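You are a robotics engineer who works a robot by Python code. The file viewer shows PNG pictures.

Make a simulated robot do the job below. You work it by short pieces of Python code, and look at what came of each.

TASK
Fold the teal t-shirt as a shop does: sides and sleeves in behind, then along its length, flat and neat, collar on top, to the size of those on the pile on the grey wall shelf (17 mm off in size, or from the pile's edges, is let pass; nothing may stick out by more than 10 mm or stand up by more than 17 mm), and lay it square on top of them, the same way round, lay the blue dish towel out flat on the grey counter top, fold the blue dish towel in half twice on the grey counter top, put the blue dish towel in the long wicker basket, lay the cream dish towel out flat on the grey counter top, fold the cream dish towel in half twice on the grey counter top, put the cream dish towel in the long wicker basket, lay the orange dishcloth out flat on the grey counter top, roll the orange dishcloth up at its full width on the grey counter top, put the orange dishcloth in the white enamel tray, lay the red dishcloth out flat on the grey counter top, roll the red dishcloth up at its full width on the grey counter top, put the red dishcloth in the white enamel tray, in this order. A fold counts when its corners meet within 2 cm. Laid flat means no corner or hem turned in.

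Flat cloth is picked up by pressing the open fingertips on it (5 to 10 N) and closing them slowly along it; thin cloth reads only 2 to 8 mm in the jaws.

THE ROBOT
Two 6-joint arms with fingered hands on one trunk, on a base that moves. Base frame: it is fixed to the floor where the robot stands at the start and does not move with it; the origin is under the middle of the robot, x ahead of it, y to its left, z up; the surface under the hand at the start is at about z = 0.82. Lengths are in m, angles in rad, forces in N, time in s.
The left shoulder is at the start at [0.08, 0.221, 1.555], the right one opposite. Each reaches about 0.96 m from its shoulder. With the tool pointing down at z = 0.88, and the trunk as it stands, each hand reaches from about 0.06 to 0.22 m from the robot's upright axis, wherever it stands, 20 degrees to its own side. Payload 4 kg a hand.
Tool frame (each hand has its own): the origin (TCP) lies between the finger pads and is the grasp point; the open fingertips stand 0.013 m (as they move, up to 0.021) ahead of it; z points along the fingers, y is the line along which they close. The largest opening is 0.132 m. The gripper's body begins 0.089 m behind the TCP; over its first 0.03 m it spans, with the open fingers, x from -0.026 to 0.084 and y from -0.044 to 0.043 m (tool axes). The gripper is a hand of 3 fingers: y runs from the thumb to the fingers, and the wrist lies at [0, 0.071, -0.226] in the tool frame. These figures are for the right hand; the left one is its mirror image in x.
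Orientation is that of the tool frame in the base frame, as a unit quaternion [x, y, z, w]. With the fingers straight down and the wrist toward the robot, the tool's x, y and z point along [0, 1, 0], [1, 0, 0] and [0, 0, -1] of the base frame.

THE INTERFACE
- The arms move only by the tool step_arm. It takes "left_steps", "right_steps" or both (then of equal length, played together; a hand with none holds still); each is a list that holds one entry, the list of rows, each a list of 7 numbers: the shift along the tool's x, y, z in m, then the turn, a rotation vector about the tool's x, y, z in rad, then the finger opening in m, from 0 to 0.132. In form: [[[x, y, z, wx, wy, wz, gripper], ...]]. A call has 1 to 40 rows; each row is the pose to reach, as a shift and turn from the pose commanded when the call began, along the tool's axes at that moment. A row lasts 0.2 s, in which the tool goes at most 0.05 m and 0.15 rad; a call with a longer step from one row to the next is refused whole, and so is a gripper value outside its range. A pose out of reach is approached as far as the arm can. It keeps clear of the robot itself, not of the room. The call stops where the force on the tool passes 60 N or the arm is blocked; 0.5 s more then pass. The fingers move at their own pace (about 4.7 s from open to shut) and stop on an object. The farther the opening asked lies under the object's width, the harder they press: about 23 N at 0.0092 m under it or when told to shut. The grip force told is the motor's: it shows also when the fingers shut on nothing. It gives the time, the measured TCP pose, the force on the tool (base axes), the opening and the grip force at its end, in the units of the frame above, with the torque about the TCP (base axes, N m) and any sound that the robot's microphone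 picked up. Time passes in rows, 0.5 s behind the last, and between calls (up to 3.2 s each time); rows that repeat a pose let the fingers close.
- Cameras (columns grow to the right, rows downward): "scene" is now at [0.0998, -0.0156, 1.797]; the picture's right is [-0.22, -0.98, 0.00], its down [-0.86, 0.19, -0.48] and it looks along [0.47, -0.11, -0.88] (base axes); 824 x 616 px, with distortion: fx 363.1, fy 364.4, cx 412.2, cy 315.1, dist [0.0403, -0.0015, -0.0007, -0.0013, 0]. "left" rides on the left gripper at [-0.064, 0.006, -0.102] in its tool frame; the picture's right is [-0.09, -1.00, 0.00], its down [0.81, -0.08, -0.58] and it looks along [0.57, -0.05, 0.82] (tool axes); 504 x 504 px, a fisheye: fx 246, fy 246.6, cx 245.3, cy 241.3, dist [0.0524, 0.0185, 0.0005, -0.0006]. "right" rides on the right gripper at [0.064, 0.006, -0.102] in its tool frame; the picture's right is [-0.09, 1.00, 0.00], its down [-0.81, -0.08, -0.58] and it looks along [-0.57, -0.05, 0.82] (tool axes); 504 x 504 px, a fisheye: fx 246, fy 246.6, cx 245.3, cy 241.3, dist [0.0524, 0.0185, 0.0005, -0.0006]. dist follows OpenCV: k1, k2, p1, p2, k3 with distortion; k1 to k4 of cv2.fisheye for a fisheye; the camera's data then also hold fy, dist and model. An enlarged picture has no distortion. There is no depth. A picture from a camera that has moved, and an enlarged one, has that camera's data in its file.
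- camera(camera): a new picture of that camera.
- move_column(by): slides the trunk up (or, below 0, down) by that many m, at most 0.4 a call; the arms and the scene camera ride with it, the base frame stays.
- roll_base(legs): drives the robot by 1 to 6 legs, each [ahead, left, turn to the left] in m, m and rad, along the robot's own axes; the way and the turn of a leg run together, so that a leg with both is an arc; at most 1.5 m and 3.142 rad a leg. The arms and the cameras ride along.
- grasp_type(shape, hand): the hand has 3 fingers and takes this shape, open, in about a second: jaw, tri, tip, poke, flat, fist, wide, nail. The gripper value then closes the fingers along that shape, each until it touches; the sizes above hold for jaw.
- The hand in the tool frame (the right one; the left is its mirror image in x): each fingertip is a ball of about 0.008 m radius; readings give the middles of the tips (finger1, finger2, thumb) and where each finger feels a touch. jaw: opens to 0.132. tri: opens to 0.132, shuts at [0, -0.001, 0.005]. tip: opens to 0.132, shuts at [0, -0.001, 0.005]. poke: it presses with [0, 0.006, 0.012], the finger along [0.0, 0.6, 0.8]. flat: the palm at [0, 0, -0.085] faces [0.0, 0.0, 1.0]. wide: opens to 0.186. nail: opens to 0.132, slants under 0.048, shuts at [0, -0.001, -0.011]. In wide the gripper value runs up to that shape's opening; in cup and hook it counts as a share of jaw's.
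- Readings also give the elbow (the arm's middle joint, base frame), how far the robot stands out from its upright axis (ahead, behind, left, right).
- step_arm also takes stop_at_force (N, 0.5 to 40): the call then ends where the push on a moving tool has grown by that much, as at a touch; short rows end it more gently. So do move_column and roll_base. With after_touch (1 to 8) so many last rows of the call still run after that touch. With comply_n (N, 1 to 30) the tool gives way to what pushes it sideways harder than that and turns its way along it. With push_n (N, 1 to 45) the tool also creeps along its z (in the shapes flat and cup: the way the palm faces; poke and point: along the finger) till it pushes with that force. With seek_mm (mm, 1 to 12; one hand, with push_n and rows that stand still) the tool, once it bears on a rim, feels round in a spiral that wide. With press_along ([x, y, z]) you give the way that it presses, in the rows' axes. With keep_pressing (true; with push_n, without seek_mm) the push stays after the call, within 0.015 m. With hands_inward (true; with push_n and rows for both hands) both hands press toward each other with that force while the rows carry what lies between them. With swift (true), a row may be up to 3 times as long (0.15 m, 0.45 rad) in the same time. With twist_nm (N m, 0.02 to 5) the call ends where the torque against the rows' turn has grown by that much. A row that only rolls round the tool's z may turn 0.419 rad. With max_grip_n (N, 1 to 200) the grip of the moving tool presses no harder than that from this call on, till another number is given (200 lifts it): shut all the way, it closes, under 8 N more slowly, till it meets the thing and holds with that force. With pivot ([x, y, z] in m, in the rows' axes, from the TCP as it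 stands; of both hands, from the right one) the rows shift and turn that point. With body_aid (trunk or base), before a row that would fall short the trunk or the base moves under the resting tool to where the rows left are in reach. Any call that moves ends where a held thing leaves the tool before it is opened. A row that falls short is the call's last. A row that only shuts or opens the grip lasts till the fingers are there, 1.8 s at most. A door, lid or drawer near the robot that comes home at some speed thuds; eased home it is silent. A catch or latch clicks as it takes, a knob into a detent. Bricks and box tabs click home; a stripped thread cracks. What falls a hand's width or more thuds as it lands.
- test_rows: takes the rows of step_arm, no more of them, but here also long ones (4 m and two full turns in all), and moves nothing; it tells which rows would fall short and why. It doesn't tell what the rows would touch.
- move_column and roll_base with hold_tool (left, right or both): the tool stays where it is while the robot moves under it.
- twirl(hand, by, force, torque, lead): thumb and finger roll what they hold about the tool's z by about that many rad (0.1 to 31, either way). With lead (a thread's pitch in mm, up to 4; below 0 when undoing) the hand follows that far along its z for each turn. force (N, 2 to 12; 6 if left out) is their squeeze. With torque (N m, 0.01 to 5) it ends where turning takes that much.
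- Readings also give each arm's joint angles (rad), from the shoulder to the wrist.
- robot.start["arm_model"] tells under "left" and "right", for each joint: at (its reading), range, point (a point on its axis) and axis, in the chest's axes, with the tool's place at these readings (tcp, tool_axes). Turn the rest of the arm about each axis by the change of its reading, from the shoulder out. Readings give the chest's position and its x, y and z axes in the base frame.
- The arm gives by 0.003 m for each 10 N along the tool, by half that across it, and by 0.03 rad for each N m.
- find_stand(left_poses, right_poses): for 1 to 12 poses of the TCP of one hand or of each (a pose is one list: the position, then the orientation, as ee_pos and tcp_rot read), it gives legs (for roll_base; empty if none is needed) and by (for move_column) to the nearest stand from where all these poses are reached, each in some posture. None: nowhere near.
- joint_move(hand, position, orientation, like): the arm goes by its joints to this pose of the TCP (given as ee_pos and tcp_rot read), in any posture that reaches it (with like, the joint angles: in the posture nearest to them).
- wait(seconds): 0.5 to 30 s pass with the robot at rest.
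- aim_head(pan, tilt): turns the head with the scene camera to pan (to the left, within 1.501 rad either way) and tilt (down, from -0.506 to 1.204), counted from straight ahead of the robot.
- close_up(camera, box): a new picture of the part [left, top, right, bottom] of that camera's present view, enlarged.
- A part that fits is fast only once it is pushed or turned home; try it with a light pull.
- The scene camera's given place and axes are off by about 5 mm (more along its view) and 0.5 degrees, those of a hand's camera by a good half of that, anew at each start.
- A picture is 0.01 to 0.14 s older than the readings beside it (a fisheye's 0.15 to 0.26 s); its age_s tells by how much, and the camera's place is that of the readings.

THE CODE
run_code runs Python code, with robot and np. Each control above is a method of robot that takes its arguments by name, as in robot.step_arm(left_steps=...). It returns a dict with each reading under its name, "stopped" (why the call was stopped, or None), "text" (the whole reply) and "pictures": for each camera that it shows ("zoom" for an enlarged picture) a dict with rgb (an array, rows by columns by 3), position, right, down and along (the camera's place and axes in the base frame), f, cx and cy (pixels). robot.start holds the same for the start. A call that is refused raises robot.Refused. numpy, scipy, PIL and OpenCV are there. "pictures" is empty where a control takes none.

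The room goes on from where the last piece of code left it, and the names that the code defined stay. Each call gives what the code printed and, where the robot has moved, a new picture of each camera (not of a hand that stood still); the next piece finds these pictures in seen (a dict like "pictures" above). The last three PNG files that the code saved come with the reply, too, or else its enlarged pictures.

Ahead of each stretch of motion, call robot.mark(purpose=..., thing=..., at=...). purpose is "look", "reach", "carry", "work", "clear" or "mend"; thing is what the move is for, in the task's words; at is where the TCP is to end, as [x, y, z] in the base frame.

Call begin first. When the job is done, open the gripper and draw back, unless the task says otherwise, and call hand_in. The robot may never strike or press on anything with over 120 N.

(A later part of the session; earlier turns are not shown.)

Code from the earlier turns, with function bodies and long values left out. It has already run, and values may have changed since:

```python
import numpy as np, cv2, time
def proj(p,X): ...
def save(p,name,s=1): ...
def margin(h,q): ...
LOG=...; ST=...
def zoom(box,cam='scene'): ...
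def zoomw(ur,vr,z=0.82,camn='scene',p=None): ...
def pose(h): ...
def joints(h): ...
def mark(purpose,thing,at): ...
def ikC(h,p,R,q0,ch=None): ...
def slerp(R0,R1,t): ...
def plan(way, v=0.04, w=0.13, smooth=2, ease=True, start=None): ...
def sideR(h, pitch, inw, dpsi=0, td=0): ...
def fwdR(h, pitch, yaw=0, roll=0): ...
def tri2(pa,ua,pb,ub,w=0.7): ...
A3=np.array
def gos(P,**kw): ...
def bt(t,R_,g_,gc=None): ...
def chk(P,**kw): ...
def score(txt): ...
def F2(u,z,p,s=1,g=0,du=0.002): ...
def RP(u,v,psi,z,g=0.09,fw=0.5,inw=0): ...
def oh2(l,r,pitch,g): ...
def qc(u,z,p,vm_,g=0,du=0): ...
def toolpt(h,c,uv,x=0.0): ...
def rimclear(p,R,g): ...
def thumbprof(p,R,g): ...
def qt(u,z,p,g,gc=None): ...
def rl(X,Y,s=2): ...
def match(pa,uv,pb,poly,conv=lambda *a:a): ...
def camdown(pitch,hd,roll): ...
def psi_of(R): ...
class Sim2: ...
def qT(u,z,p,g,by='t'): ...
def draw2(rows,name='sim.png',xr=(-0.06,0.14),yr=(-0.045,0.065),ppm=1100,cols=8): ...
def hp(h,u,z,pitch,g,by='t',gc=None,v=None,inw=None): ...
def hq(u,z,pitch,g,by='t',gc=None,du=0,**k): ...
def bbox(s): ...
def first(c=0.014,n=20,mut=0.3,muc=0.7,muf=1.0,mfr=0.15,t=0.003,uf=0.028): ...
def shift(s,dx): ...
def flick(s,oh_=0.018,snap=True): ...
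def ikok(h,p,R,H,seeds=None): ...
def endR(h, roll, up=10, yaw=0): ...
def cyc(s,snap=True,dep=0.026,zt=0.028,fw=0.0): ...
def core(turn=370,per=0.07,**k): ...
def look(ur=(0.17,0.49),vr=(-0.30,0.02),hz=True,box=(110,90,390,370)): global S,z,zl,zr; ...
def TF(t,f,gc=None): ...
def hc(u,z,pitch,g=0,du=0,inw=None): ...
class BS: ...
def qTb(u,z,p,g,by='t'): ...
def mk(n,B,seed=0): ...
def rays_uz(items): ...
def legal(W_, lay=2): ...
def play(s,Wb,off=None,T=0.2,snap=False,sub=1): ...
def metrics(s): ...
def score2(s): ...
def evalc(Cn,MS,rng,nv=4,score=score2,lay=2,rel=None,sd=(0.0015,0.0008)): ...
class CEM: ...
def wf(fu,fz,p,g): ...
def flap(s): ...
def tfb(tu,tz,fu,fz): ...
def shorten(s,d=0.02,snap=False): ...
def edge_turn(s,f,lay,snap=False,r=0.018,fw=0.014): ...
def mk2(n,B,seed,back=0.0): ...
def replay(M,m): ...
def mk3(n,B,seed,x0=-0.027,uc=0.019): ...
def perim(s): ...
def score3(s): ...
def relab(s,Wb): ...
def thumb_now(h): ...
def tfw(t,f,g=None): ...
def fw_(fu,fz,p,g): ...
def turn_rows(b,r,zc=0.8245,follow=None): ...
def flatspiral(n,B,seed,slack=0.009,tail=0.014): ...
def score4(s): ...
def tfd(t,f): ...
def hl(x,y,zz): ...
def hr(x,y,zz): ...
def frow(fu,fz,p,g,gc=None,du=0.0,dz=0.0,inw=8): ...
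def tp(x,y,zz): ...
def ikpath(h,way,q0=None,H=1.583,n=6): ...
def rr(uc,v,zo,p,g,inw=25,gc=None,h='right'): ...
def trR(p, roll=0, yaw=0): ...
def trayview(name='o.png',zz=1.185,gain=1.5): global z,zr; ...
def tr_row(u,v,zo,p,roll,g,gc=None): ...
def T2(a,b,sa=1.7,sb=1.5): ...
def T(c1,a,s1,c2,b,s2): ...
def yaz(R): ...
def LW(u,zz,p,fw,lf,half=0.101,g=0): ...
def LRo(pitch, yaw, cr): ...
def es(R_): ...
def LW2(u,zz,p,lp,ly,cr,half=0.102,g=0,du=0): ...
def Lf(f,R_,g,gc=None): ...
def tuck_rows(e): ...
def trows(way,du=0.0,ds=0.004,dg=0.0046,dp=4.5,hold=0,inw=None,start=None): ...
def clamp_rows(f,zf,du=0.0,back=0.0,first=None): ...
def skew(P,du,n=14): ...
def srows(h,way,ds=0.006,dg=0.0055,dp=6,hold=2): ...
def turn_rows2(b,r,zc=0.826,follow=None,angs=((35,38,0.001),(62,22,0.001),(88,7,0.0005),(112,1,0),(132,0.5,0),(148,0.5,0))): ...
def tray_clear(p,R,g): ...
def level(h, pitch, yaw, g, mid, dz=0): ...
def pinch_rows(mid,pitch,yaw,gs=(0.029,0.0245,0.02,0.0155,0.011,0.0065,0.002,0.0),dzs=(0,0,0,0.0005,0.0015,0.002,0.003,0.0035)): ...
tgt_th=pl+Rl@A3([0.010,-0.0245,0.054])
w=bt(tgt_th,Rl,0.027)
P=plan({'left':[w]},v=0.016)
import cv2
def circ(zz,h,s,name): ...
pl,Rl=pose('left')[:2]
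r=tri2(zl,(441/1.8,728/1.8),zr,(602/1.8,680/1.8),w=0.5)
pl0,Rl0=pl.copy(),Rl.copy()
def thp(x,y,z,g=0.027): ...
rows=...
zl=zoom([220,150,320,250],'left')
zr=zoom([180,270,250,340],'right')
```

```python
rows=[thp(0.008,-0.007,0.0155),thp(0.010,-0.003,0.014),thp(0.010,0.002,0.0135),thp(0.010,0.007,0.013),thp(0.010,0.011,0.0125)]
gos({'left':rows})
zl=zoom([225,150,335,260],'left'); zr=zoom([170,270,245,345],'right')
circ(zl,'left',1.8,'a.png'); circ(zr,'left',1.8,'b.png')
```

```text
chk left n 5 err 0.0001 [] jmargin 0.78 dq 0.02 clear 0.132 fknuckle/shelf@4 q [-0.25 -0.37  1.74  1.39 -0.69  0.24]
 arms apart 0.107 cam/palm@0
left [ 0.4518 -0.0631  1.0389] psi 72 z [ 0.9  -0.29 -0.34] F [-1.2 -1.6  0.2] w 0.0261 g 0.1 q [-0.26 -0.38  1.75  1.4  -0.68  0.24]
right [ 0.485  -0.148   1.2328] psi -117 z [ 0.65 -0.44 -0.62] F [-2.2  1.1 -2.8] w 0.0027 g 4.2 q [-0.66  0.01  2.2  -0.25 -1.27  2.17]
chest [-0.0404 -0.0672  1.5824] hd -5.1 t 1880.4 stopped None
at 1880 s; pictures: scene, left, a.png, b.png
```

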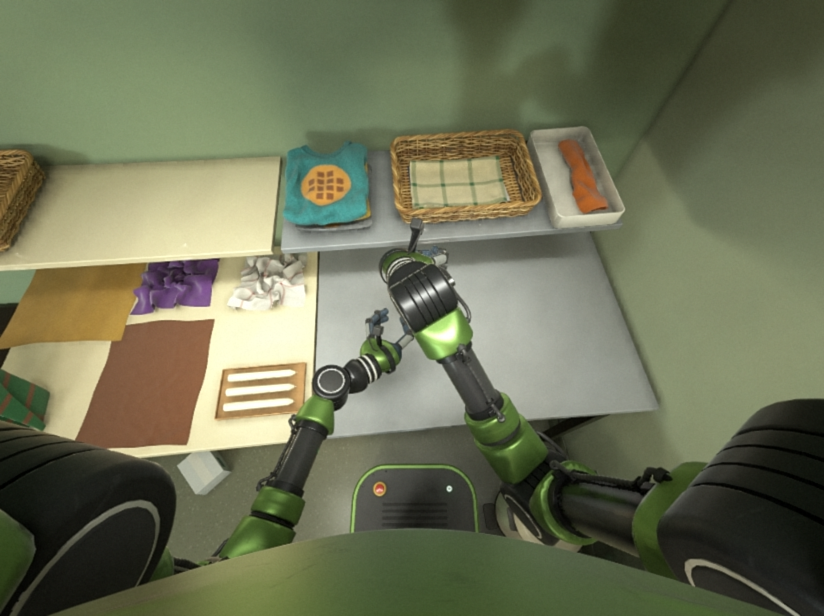

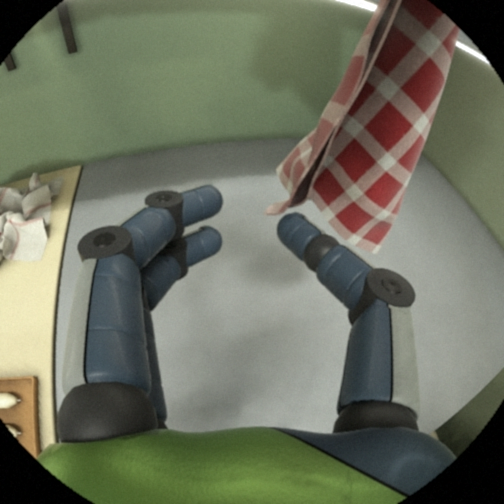

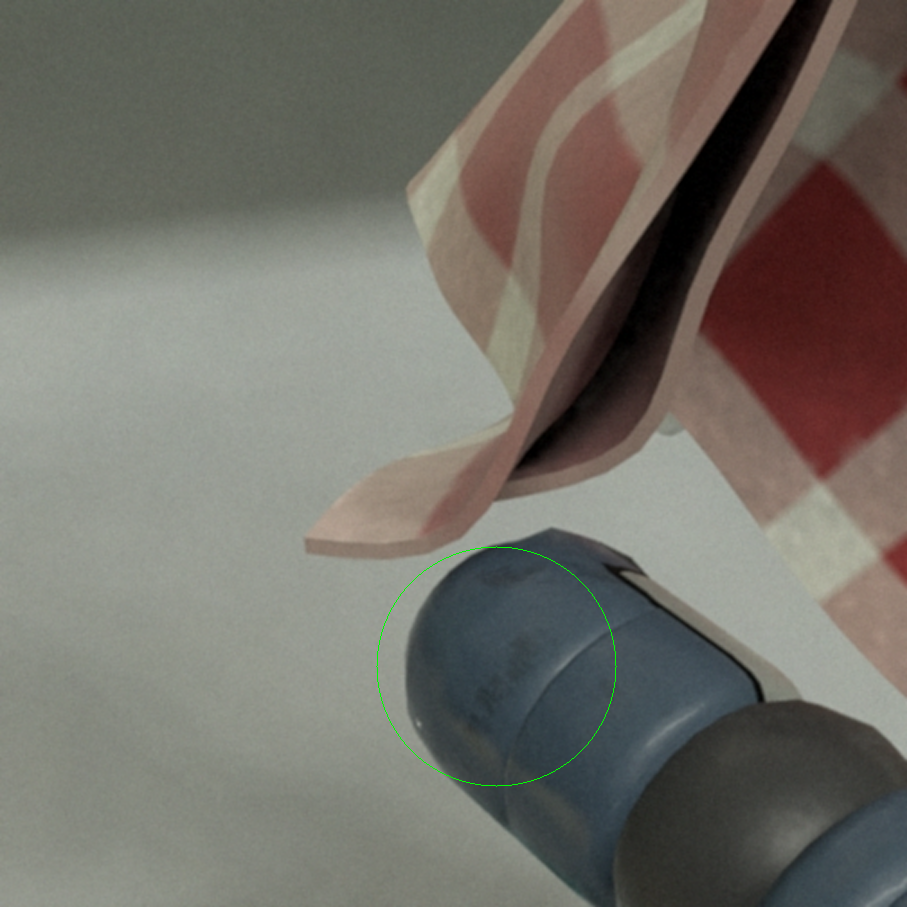

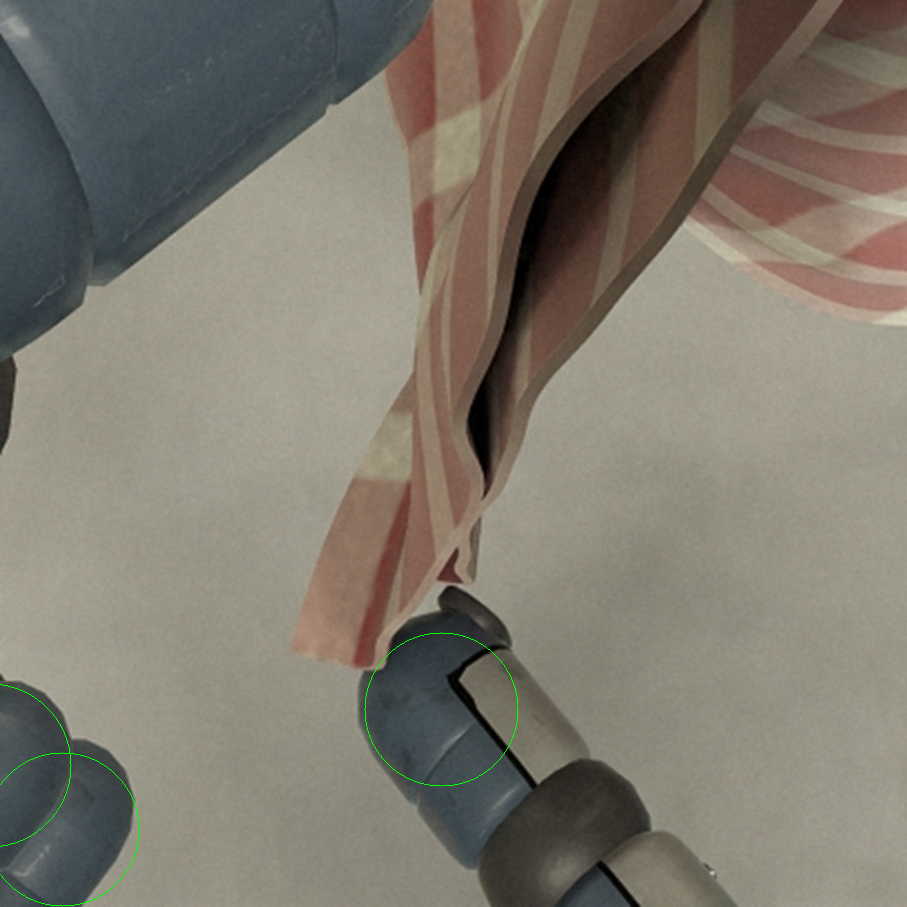

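```python
pl,Rl=pose('left')[:2]; th=pl+Rl@A3(ST['left_fingertips'][2])
for n,a,b in [('c1',(307,545),(292,650)),('kink',(440,545),(378,667)),('white hem',(388,463),(354,480)),('stripe lo',(520,432),(432,583)),('h2 kink',(640,445),(472,582))]:
    r=tri2(zl,(a[0]/1.8,a[1]/1.8),zr,(b[0]/1.8,b[1]/1.8),w=0.5); X=A3(r[0]); print(n,X.round(4),round(r[1],4),'rel thumb',(Rl.T@(X-th)).round(4))
```

```text
c1 [ 0.4614 -0.0756  1.0379] 0.0018 rel thumb [-0.0035  0.0134  0.0086]
kink [ 0.4555 -0.0827  1.0425] 0.0006 rel thumb [-0.0067  0.0048  0.0038]
white hem [ 0.4743 -0.0881  1.0299] 0.0011 rel thumb [-0.0015  0.0053  0.0264]
stripe lo [ 0.4607 -0.0909  1.0454] 0.0016 rel thumb [-0.012  -0.0014  0.0098]
h2 kink [ 0.4575 -0.096   1.0474] 0.0017 rel thumb [-0.0134 -0.0072  0.0077]
at 1880 s; pictures: none, as the robot has not moved
```

```python
rows=[thp(0.010,0.005,0.012),thp(0.008,-0.004,0.0115),thp(0.006,-0.014,0.011),thp(0.003,-0.024,0.012),thp(0.001,-0.030,0.017),thp(0.0,-0.0315,0.023)]
gos({'left':rows})
zl=zoom([205,165,315,275],'left'); zr=zoom([180,270,255,345],'right')
circ(zl,'left',1.8,'a.png'); circ(zr,'left',1.8,'b.png')
```

```text
chk left n 6 err 0.0001 [] jmargin 0.78 dq 0.04 clear 0.130 fknuckle/shelf@5 q [-0.42 -0.33  1.73  1.33 -0.53  0.36]
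 arms apart 0.097 cam/palm@5
left [ 0.4506 -0.1065  1.0442] psi 72 z [ 0.89 -0.29 -0.34] F [-1.6 -1.4  0.1] w 0.0261 g 0.2 q [-0.42 -0.34  1.74  1.33 -0.53  0.35]
right [ 0.4852 -0.1482  1.2328] psi -118 z [ 0.65 -0.44 -0.62] F [-2.4  1.  -3. ] w 0.0027 g 4.1 q [-0.66  0.01  2.2  -0.25 -1.27  2.17]
chest [-0.0399 -0.0675  1.5824] hd -5.1 t 1882.1 stopped None
at 1882 s; pictures: scene, left, a.png, b.png
```

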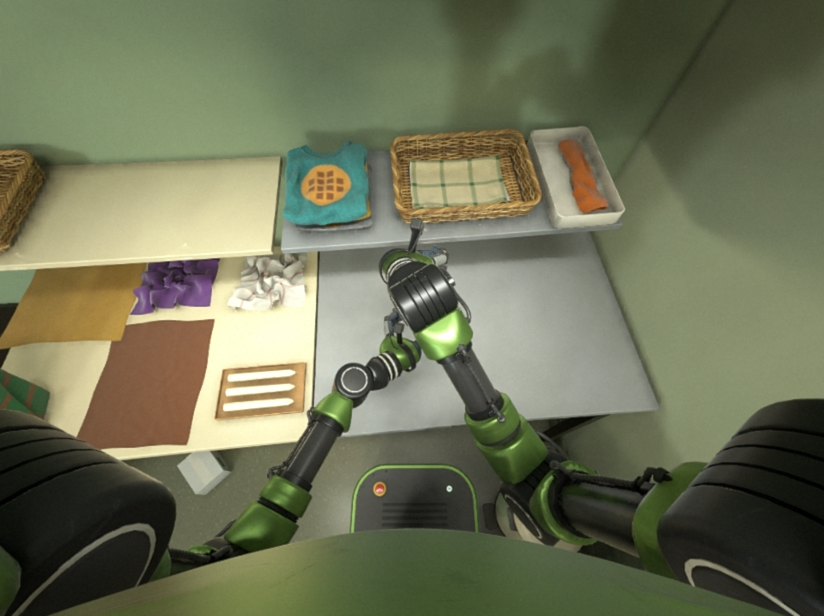

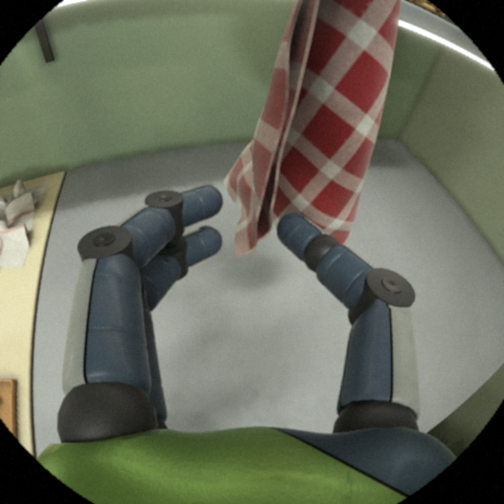

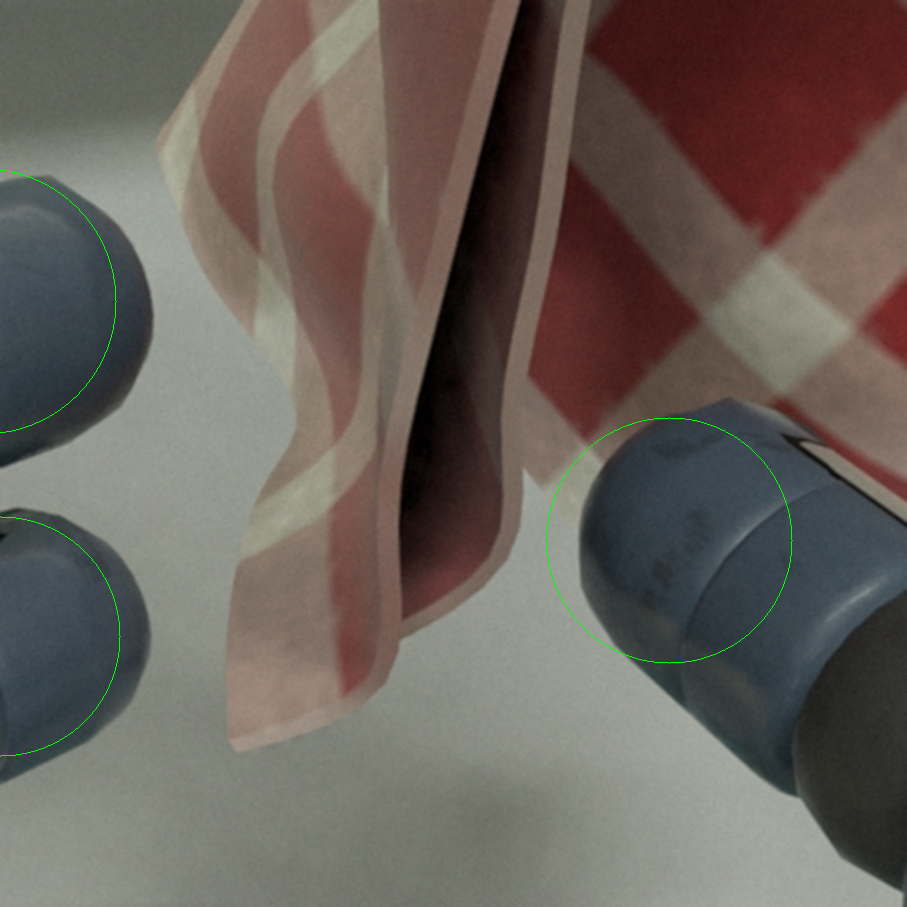

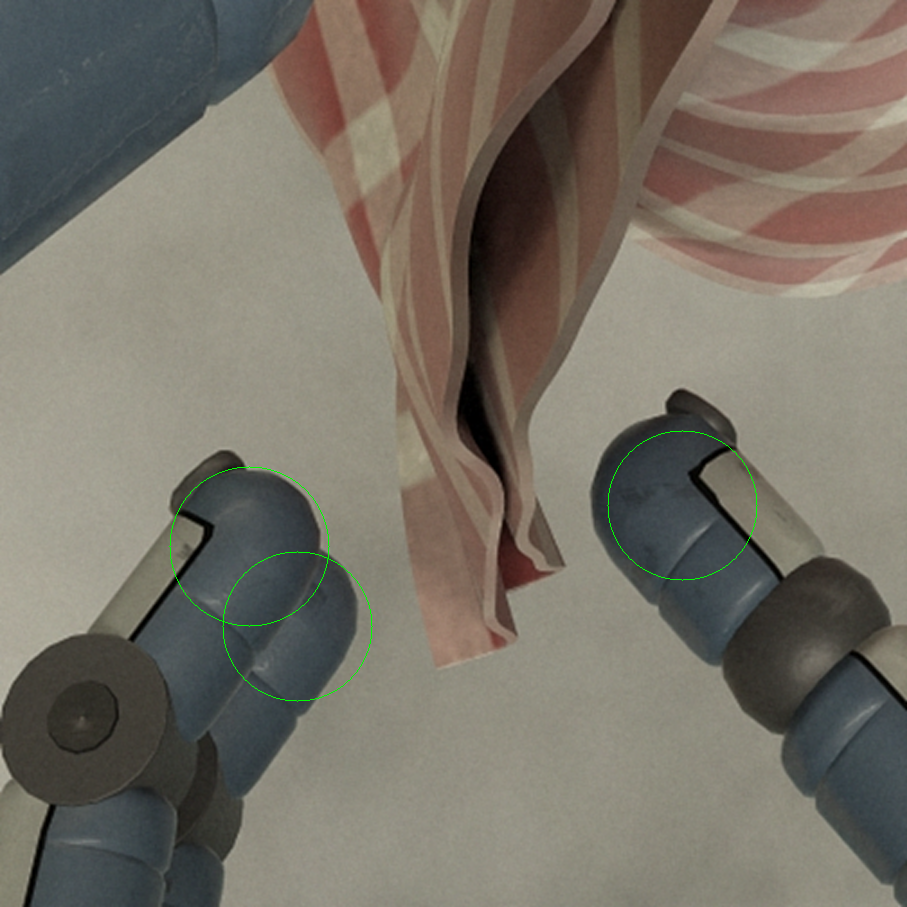

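```python
pl,Rl=pose('left')[:2]; th=pl+Rl@A3(ST['left_fingertips'][2])
for n,a,b in [('c1',(233,750),(437,668)),('kink',(382,685),(516,640)),('white hem',(240,560),(402,490)),('h2 kink',(508,565),(563,567))]:
    r=tri2(zl,(a[0]/1.8,a[1]/1.8),zr,(b[0]/1.8,b[1]/1.8),w=0.5); X=A3(r[0]); print(n,X.round(4),round(r[1],4),'rel thumb',(Rl.T@(X-th)).round(4))
zl2=zoom([230,0,450,270],'left'); save(zl2,'a.png',1.8)
zr2=zoom([170,195,310,335],'right'); save(zr2,'b.png',1.8)
```

```text
c1 [ 0.4455 -0.0988  1.0313] 0.0022 rel thumb [ 0.0145  0.0281 -0.0064]
kink [ 0.4438 -0.1078  1.0385] 0.002 rel thumb [ 0.0073  0.019  -0.0078]
white hem [ 0.4638 -0.1043  1.0265] 0.0025 rel thumb [0.0125 0.0286 0.0133]
h2 kink [ 0.4475 -0.1162  1.044 ] 0.0029 rel thumb [ 0.      0.0122 -0.0039]
at 1882 s; pictures: a.png, b.png
```

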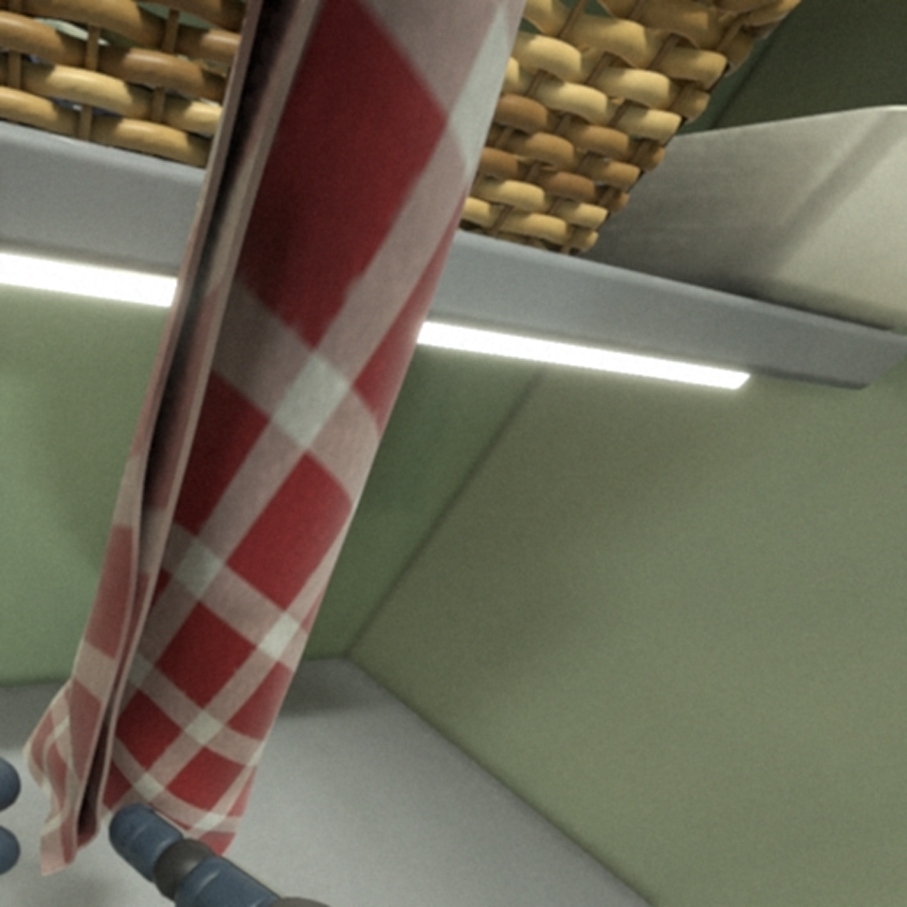

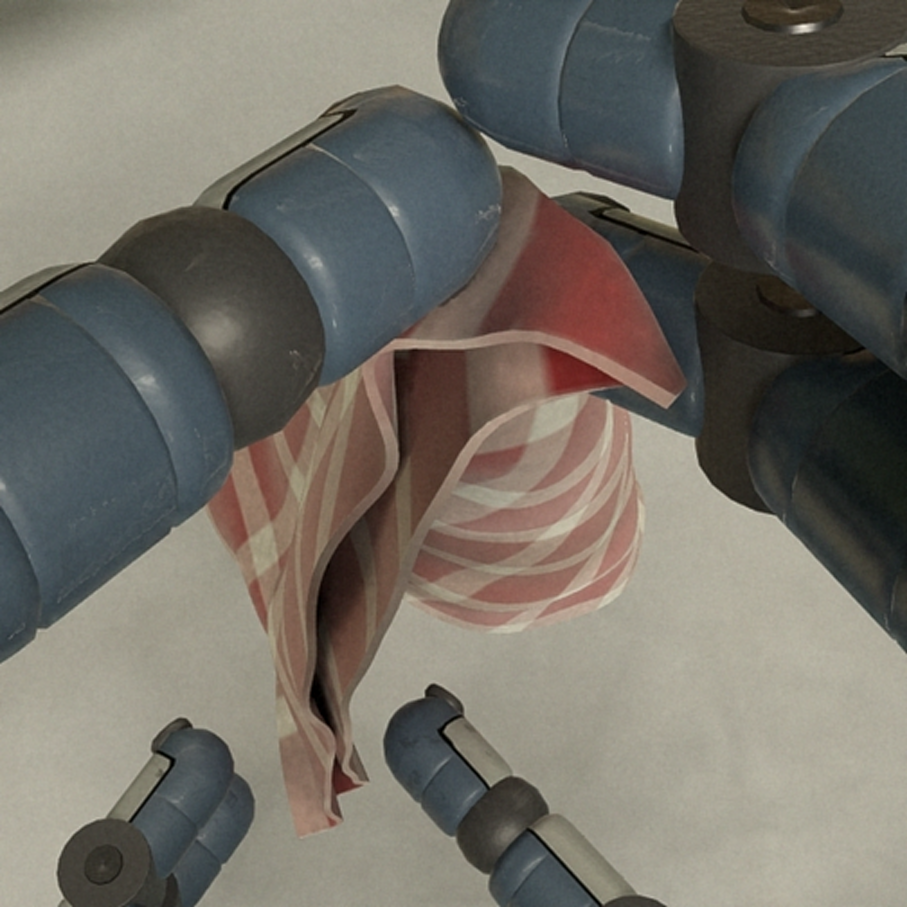

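```python
zl2=zoom([255,150,385,280],'left'); save(zl2,'a.png',1.8)
s_=zoom([360,240,470,380],'scene'); save(s_,'b.png',1.3)
print([ (i,list(LOG[i].get('pictures',{}).keys())) for i in range(-8,0)])
```

```text
[(-8, []), (-7, []), (-6, []), (-5, []), (-4, []), (-3, []), (-2, []), (-1, [])]
at 1882 s; pictures: a.png, b.png
```

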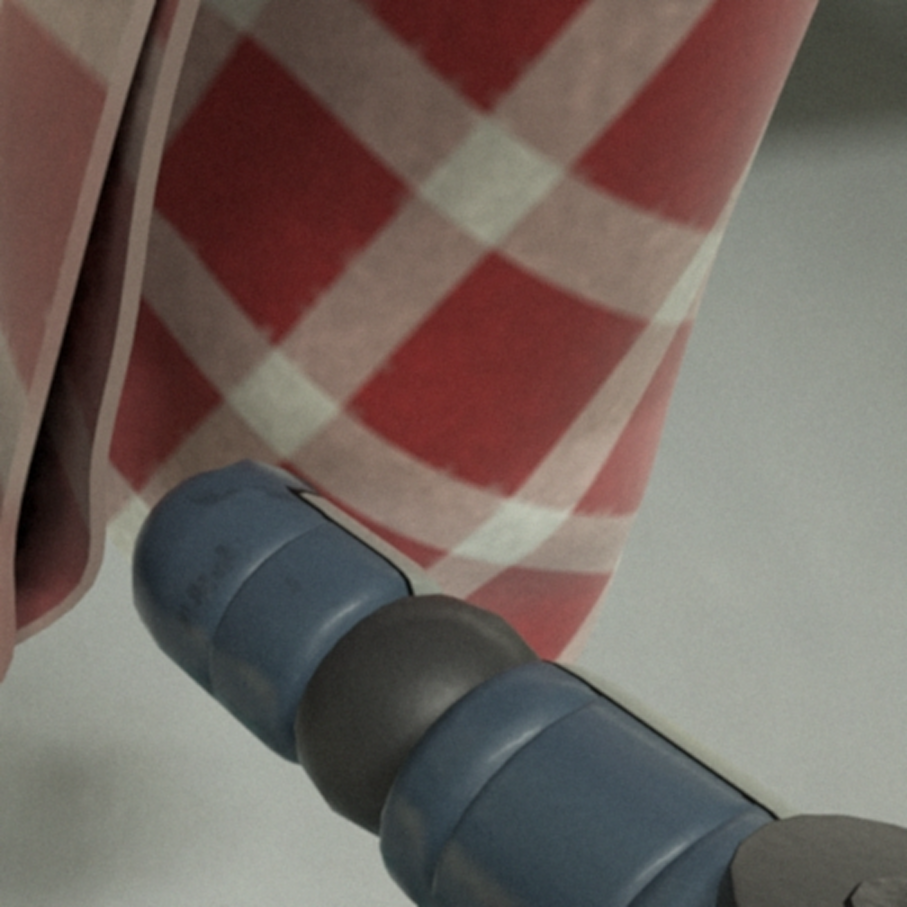

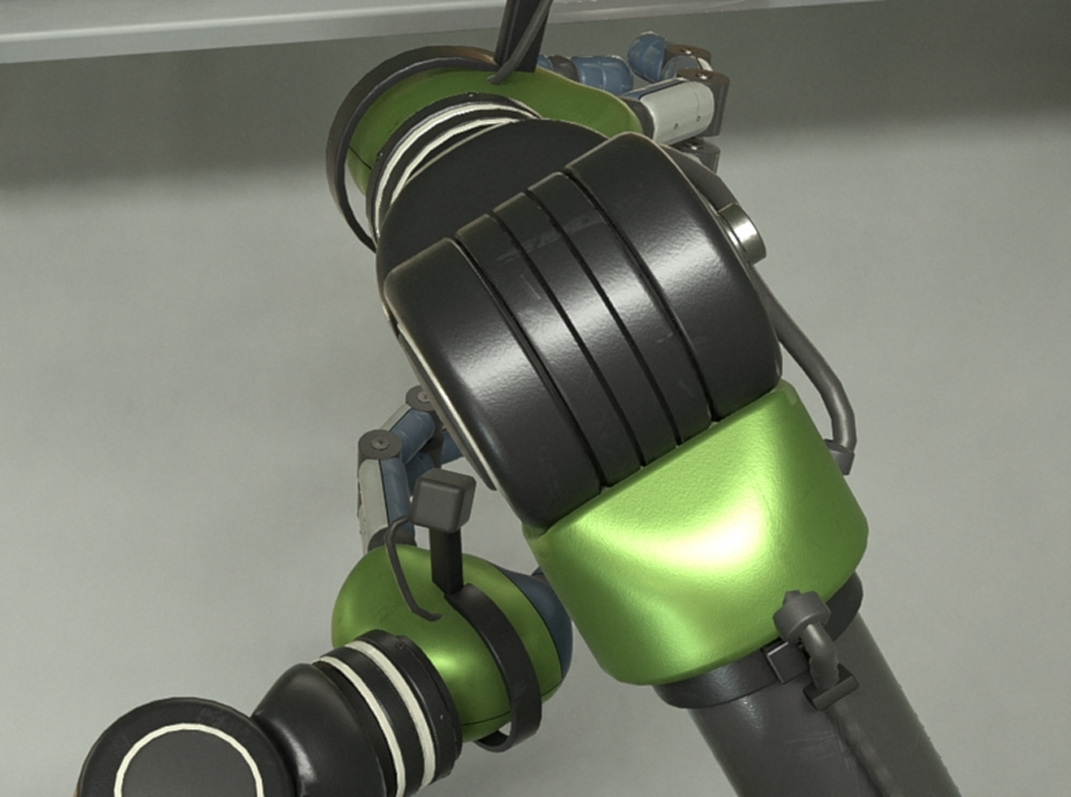

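```python
th0=th.copy()
def thq(x,y,z,g,gc=None): return bt(th0+Rl@A3([x,y,z]),Rl,g,gc)
rows=[thq(0.007,0.001,-0.002,0.0261),thq(0.0135,0.004,-0.003,0.022),thq(0.0145,0.007,-0.003,0.017),thq(0.0145,0.010,-0.003,0.012),thq(0.0145,0.012,-0.003,0.007),thq(0.0145,0.0135,-0.003,0.002),thq(0.0145,0.014,-0.003,0.0),thq(0.0145,0.014,-0.003,0.0)]
gos({'left':rows},max_grip_n=9)
zl=zoom([200,160,310,270],'left'); zr=zoom([180,270,255,345],'right')
save(zl,'a.png',1.8); save(zr,'b.png',1.8)
```

```text
chk left n 8 err 0.0000 [] jmargin 0.81 dq 0.04 clear 0.137 fknuckle/shelf@0 q [-0.42 -0.34  1.7   1.4  -0.52  0.27]
 arms apart 0.105 cam/palm@0
left [ 0.4441 -0.1033  1.0321] psi 72 z [ 0.89 -0.29 -0.34] F [-1.4 -1.6  0.4] w 0.0 g 9.0 q [-0.42 -0.34  1.71  1.4  -0.52  0.27]
right [ 0.4851 -0.1481  1.2328] psi -117 z [ 0.65 -0.44 -0.62] F [-2.3  0.6 -2.4] w 0.0027 g 4.0 q [-0.66  0.01  2.2  -0.25 -1.27  2.17]
chest [-0.0403 -0.0674  1.5824] hd -5.1 t 1886.0 stopped None
at 1886 s; pictures: scene, left, a.png, b.png
```

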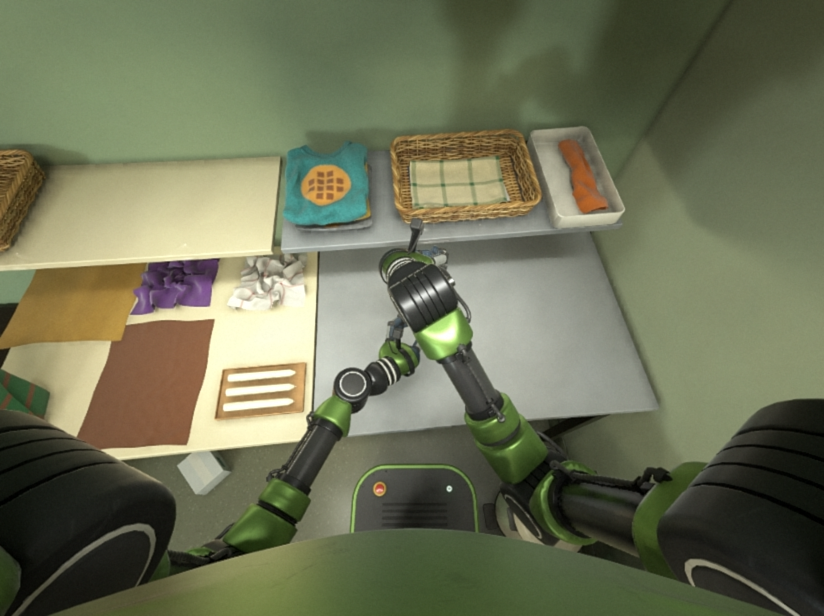

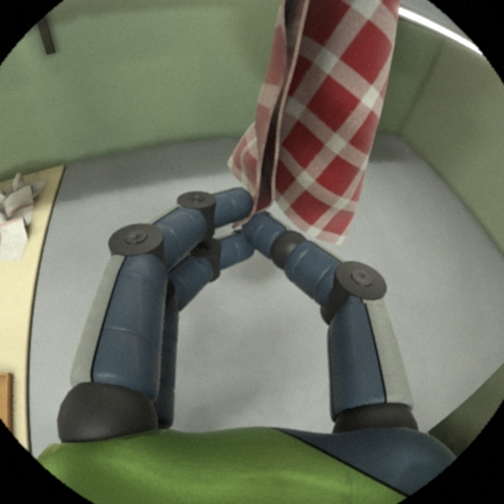

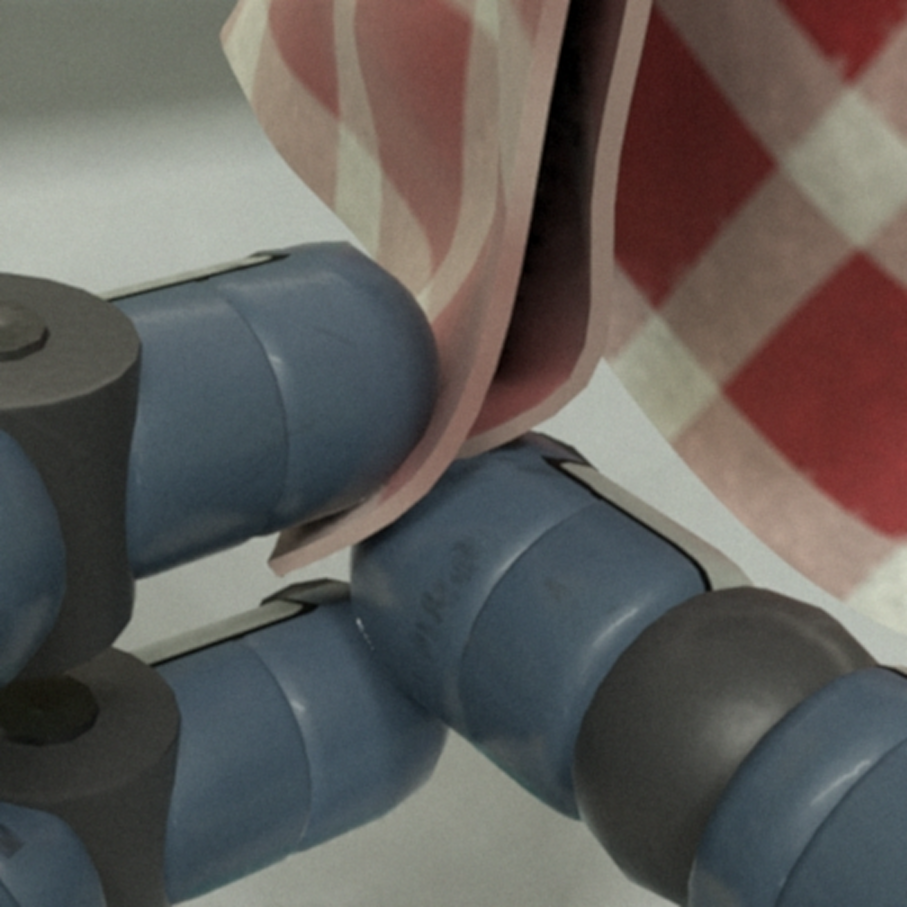

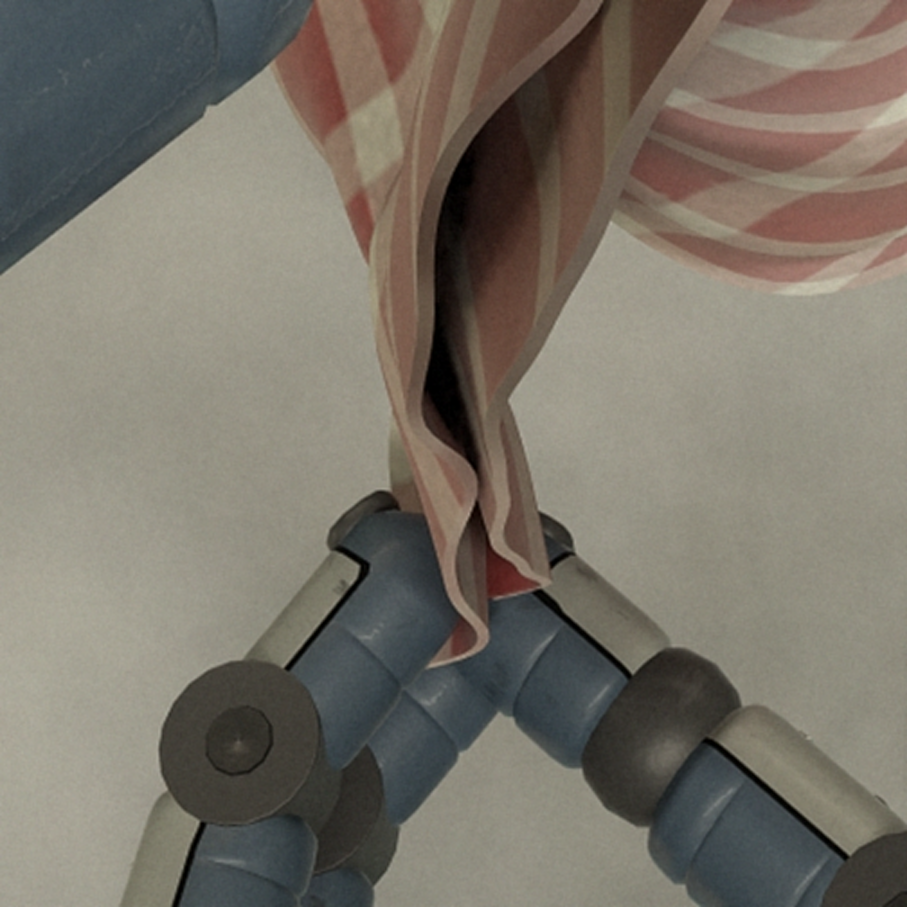

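```python
pl,Rl=pose('left')[:2]; pr,Rr=pose('right')[:2]
Rl1=sideR('left',55,10); Rr1=fwdR('right',50,45,15)
d0=pr-pl; m0=(pr+pl)/2; m1=A3([0.472,-0.135,1.10]); d1=A3([0,-1.,0])
wl=[];wr=[]
for s,L in ((0.12,0.202),(0.3,0.192),(0.55,0.187),(0.8,0.187),(1.0,0.188)):
    u0=d0/np.linalg.norm(d0); om=np.arccos(u0@d1); u=(np.sin((1-s)*om)*u0+np.sin(s*om)*d1)/np.sin(om); m=m0+(m1-m0)*s
    wl.append((m-u*L/2,slerp(Rl,Rl1,s),0.0)); wr.append((m+u*L/2,slerp(Rr,Rr1,s),0.0))
P=plan({'left':wl,'right':wr},v=0.015,w=0.07)
print(chk(P)); print(np.round([np.linalg.norm(a[0]-b[0]) for a,b in zip(P['left'],P['right'])],3))
```

```text
chk left n 23 err 0.0000 [] jmargin 0.38 dq 0.11 clear 0.077 fknuckle/shelf@22 q [-0.4  -0.16  2.07 -0.   -1.63  0.36]
 chk right n 23 err 0.0032 [22] jmargin 0.00 dq 0.11 clear 0.055 fknuckle/shelf@22 q [ 0.16  0.06  1.76  0.94 -2.01  0.31]
 arms apart 0.075 cam/tknuckle@10

[0.209 0.206 0.203 0.2   0.197 0.194 0.192 0.19  0.188 0.187 0.186 0.186 0.186 0.185 0.184 0.185 0.186 0.186 0.186 0.186 0.187 0.188 0.188]
at 1886 s; pictures: none, as the robot has not moved
```

```python
q0=joints('right')
for (u,zz) in ((0.472,1.10),(0.503,1.033),(0.40,0.962),(0.29,0.85)):
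    out=[]
    for pitch,yaw,roll in ((50,38,10),(50,30,10),(45,38,20),(35,40,20),(25,45,20),(15,45,20),(50,38,-10),(45,20,-40)):
        q,e=ikC('right',A3([u,-0.229,zz]),fwdR('right',pitch,yaw,roll),A3([0.1,0.0,1.7,0.9,-1.7,0.3]) if len(q0)==6 else A3([0.1,0,0,1.7,0.9,-1.7,0.3]))
        out.append(f'{e:.3f}/{margin("right",q):.2f}')
    print(u,zz,out)
```

```text
0.472 1.1 ['0.000/0.11', '0.000/0.24', '0.000/0.02', '0.042/0.00', '0.105/0.00', '0.145/0.00', '0.000/0.24', '0.000/0.61']
0.503 1.033 ['0.000/0.25', '0.000/0.37', '0.000/0.17', '0.000/0.06', '0.030/0.00', '0.061/0.00', '0.000/0.34', '0.000/0.89']
0.4 0.962 ['0.000/0.30', '0.000/0.43', '0.000/0.26', '0.000/0.16', '0.000/0.03', '0.022/0.00', '0.000/0.34', '0.000/0.81']
0.29 0.85 ['0.000/0.43', '0.000/0.55', '0.000/0.47', '0.000/0.41', '0.000/0.30', '0.000/0.23', '0.000/0.38', '0.000/0.74']
at 1886 s; pictures: none, as the robot has not moved
```

```python
Rr1=fwdR('right',50,36,10)
wr=[(w[0],slerp(Rr,Rr1,s),0.0) for w,s in zip(wr,(0.12,0.3,0.55,0.8,1.0))]
P=plan({'left':wl,'right':wr},v=0.015,w=0.07)
mark('work','red dishcloth',wl[-1][0])
gos(P)
zs=zoomw((0.40,0.56),(-0.28,0.01),1.03,'scene'); save(zs,'a.png',1.3)
```

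```text
chk left n 23 err 0.0000 [] jmargin 0.38 dq 0.11 clear 0.077 fknuckle/shelf@22 q [-0.4  -0.16  2.07 -0.   -1.63  0.36]
 chk right n 23 err 0.0001 [] jmargin 0.15 dq 0.10 clear 0.064 fknuckle/shelf@22 q [ 0.15 -0.01  1.83  0.99 -1.86  0.49]
 arms apart 0.076 cam/tknuckle@12
left [ 0.4709 -0.0416  1.0991] psi 0 z [ 0.8  -0.17 -0.57] F [-0.7 -0.6 -0.1] w 0.0 g 8.7 q [-0.41 -0.17  2.08  0.   -1.63  0.37]
right [ 0.4719 -0.2296  1.0998] psi -48 z [ 0.63  0.45 -0.64] F [0.4 1.6 1.3] w 0.0026 g 4.4 q [ 0.15 -0.03  1.85  1.   -1.85  0.5 ]
chest [-0.0398 -0.0682  1.5824] hd -5.1 t 1892.1 stopped None
at 1892 s; pictures: scene, right, left, a.png
```

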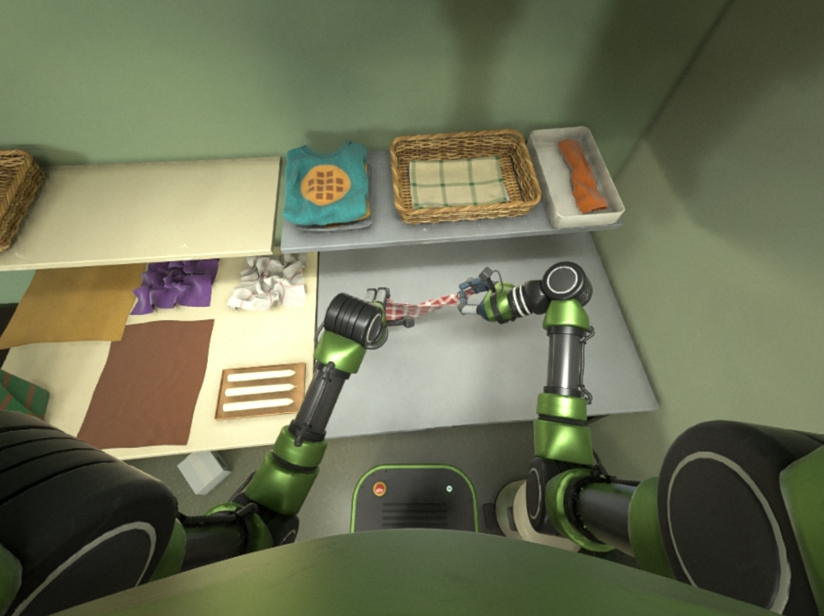

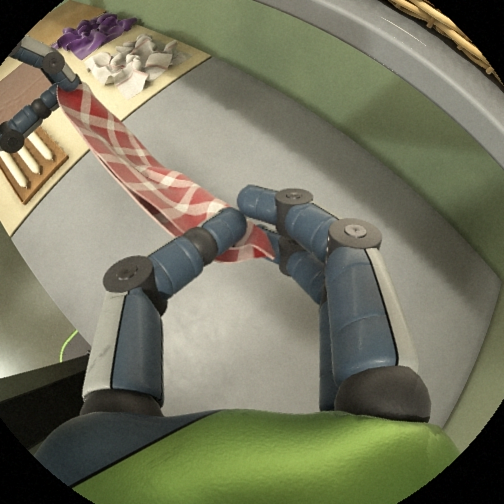

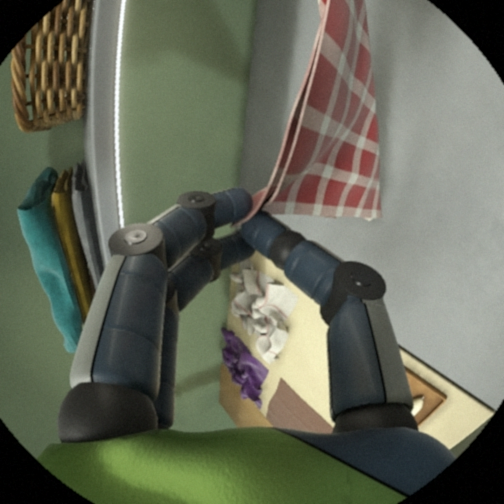

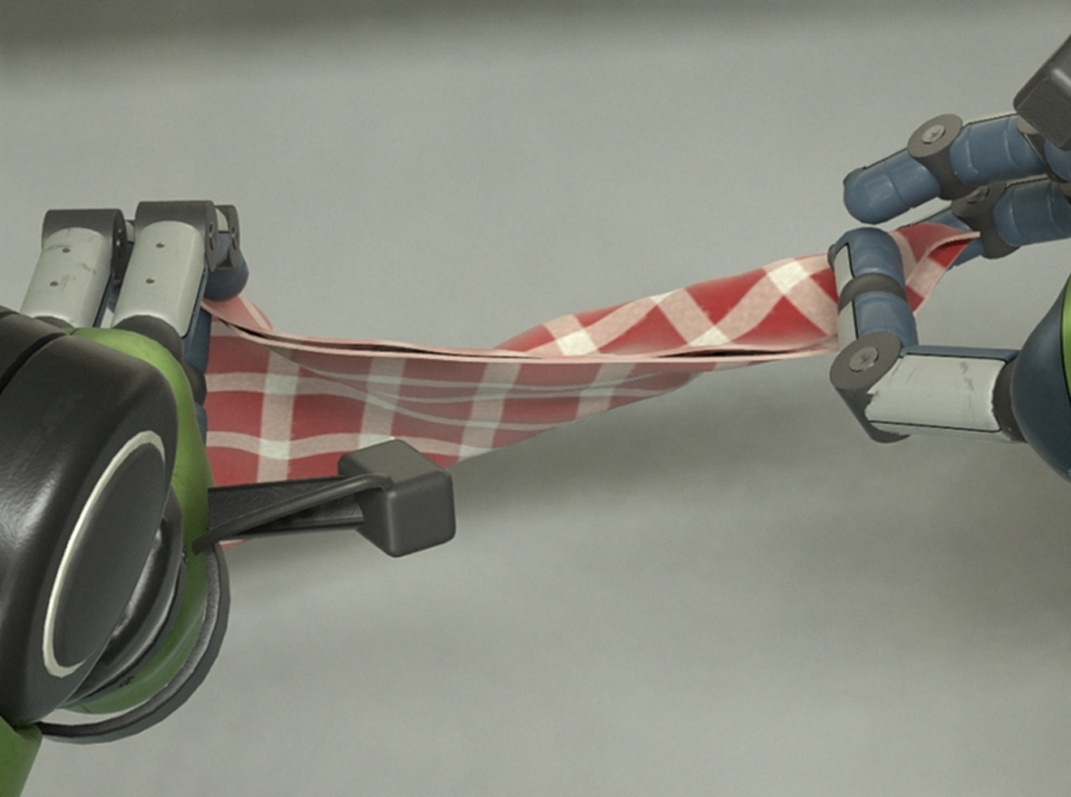

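```python
zl=zoom([215,165,305,255],'left'); save(zl,'a.png',1.8)
zr=zoom([40,65,110,135],'right'); save(zr,'b.png',1.8)
zs=zoom([370,288,410,322],'scene'); save(zs,'c.png',1.2)
```

```text
at 1892 s; pictures: a.png, b.png, c.png
```

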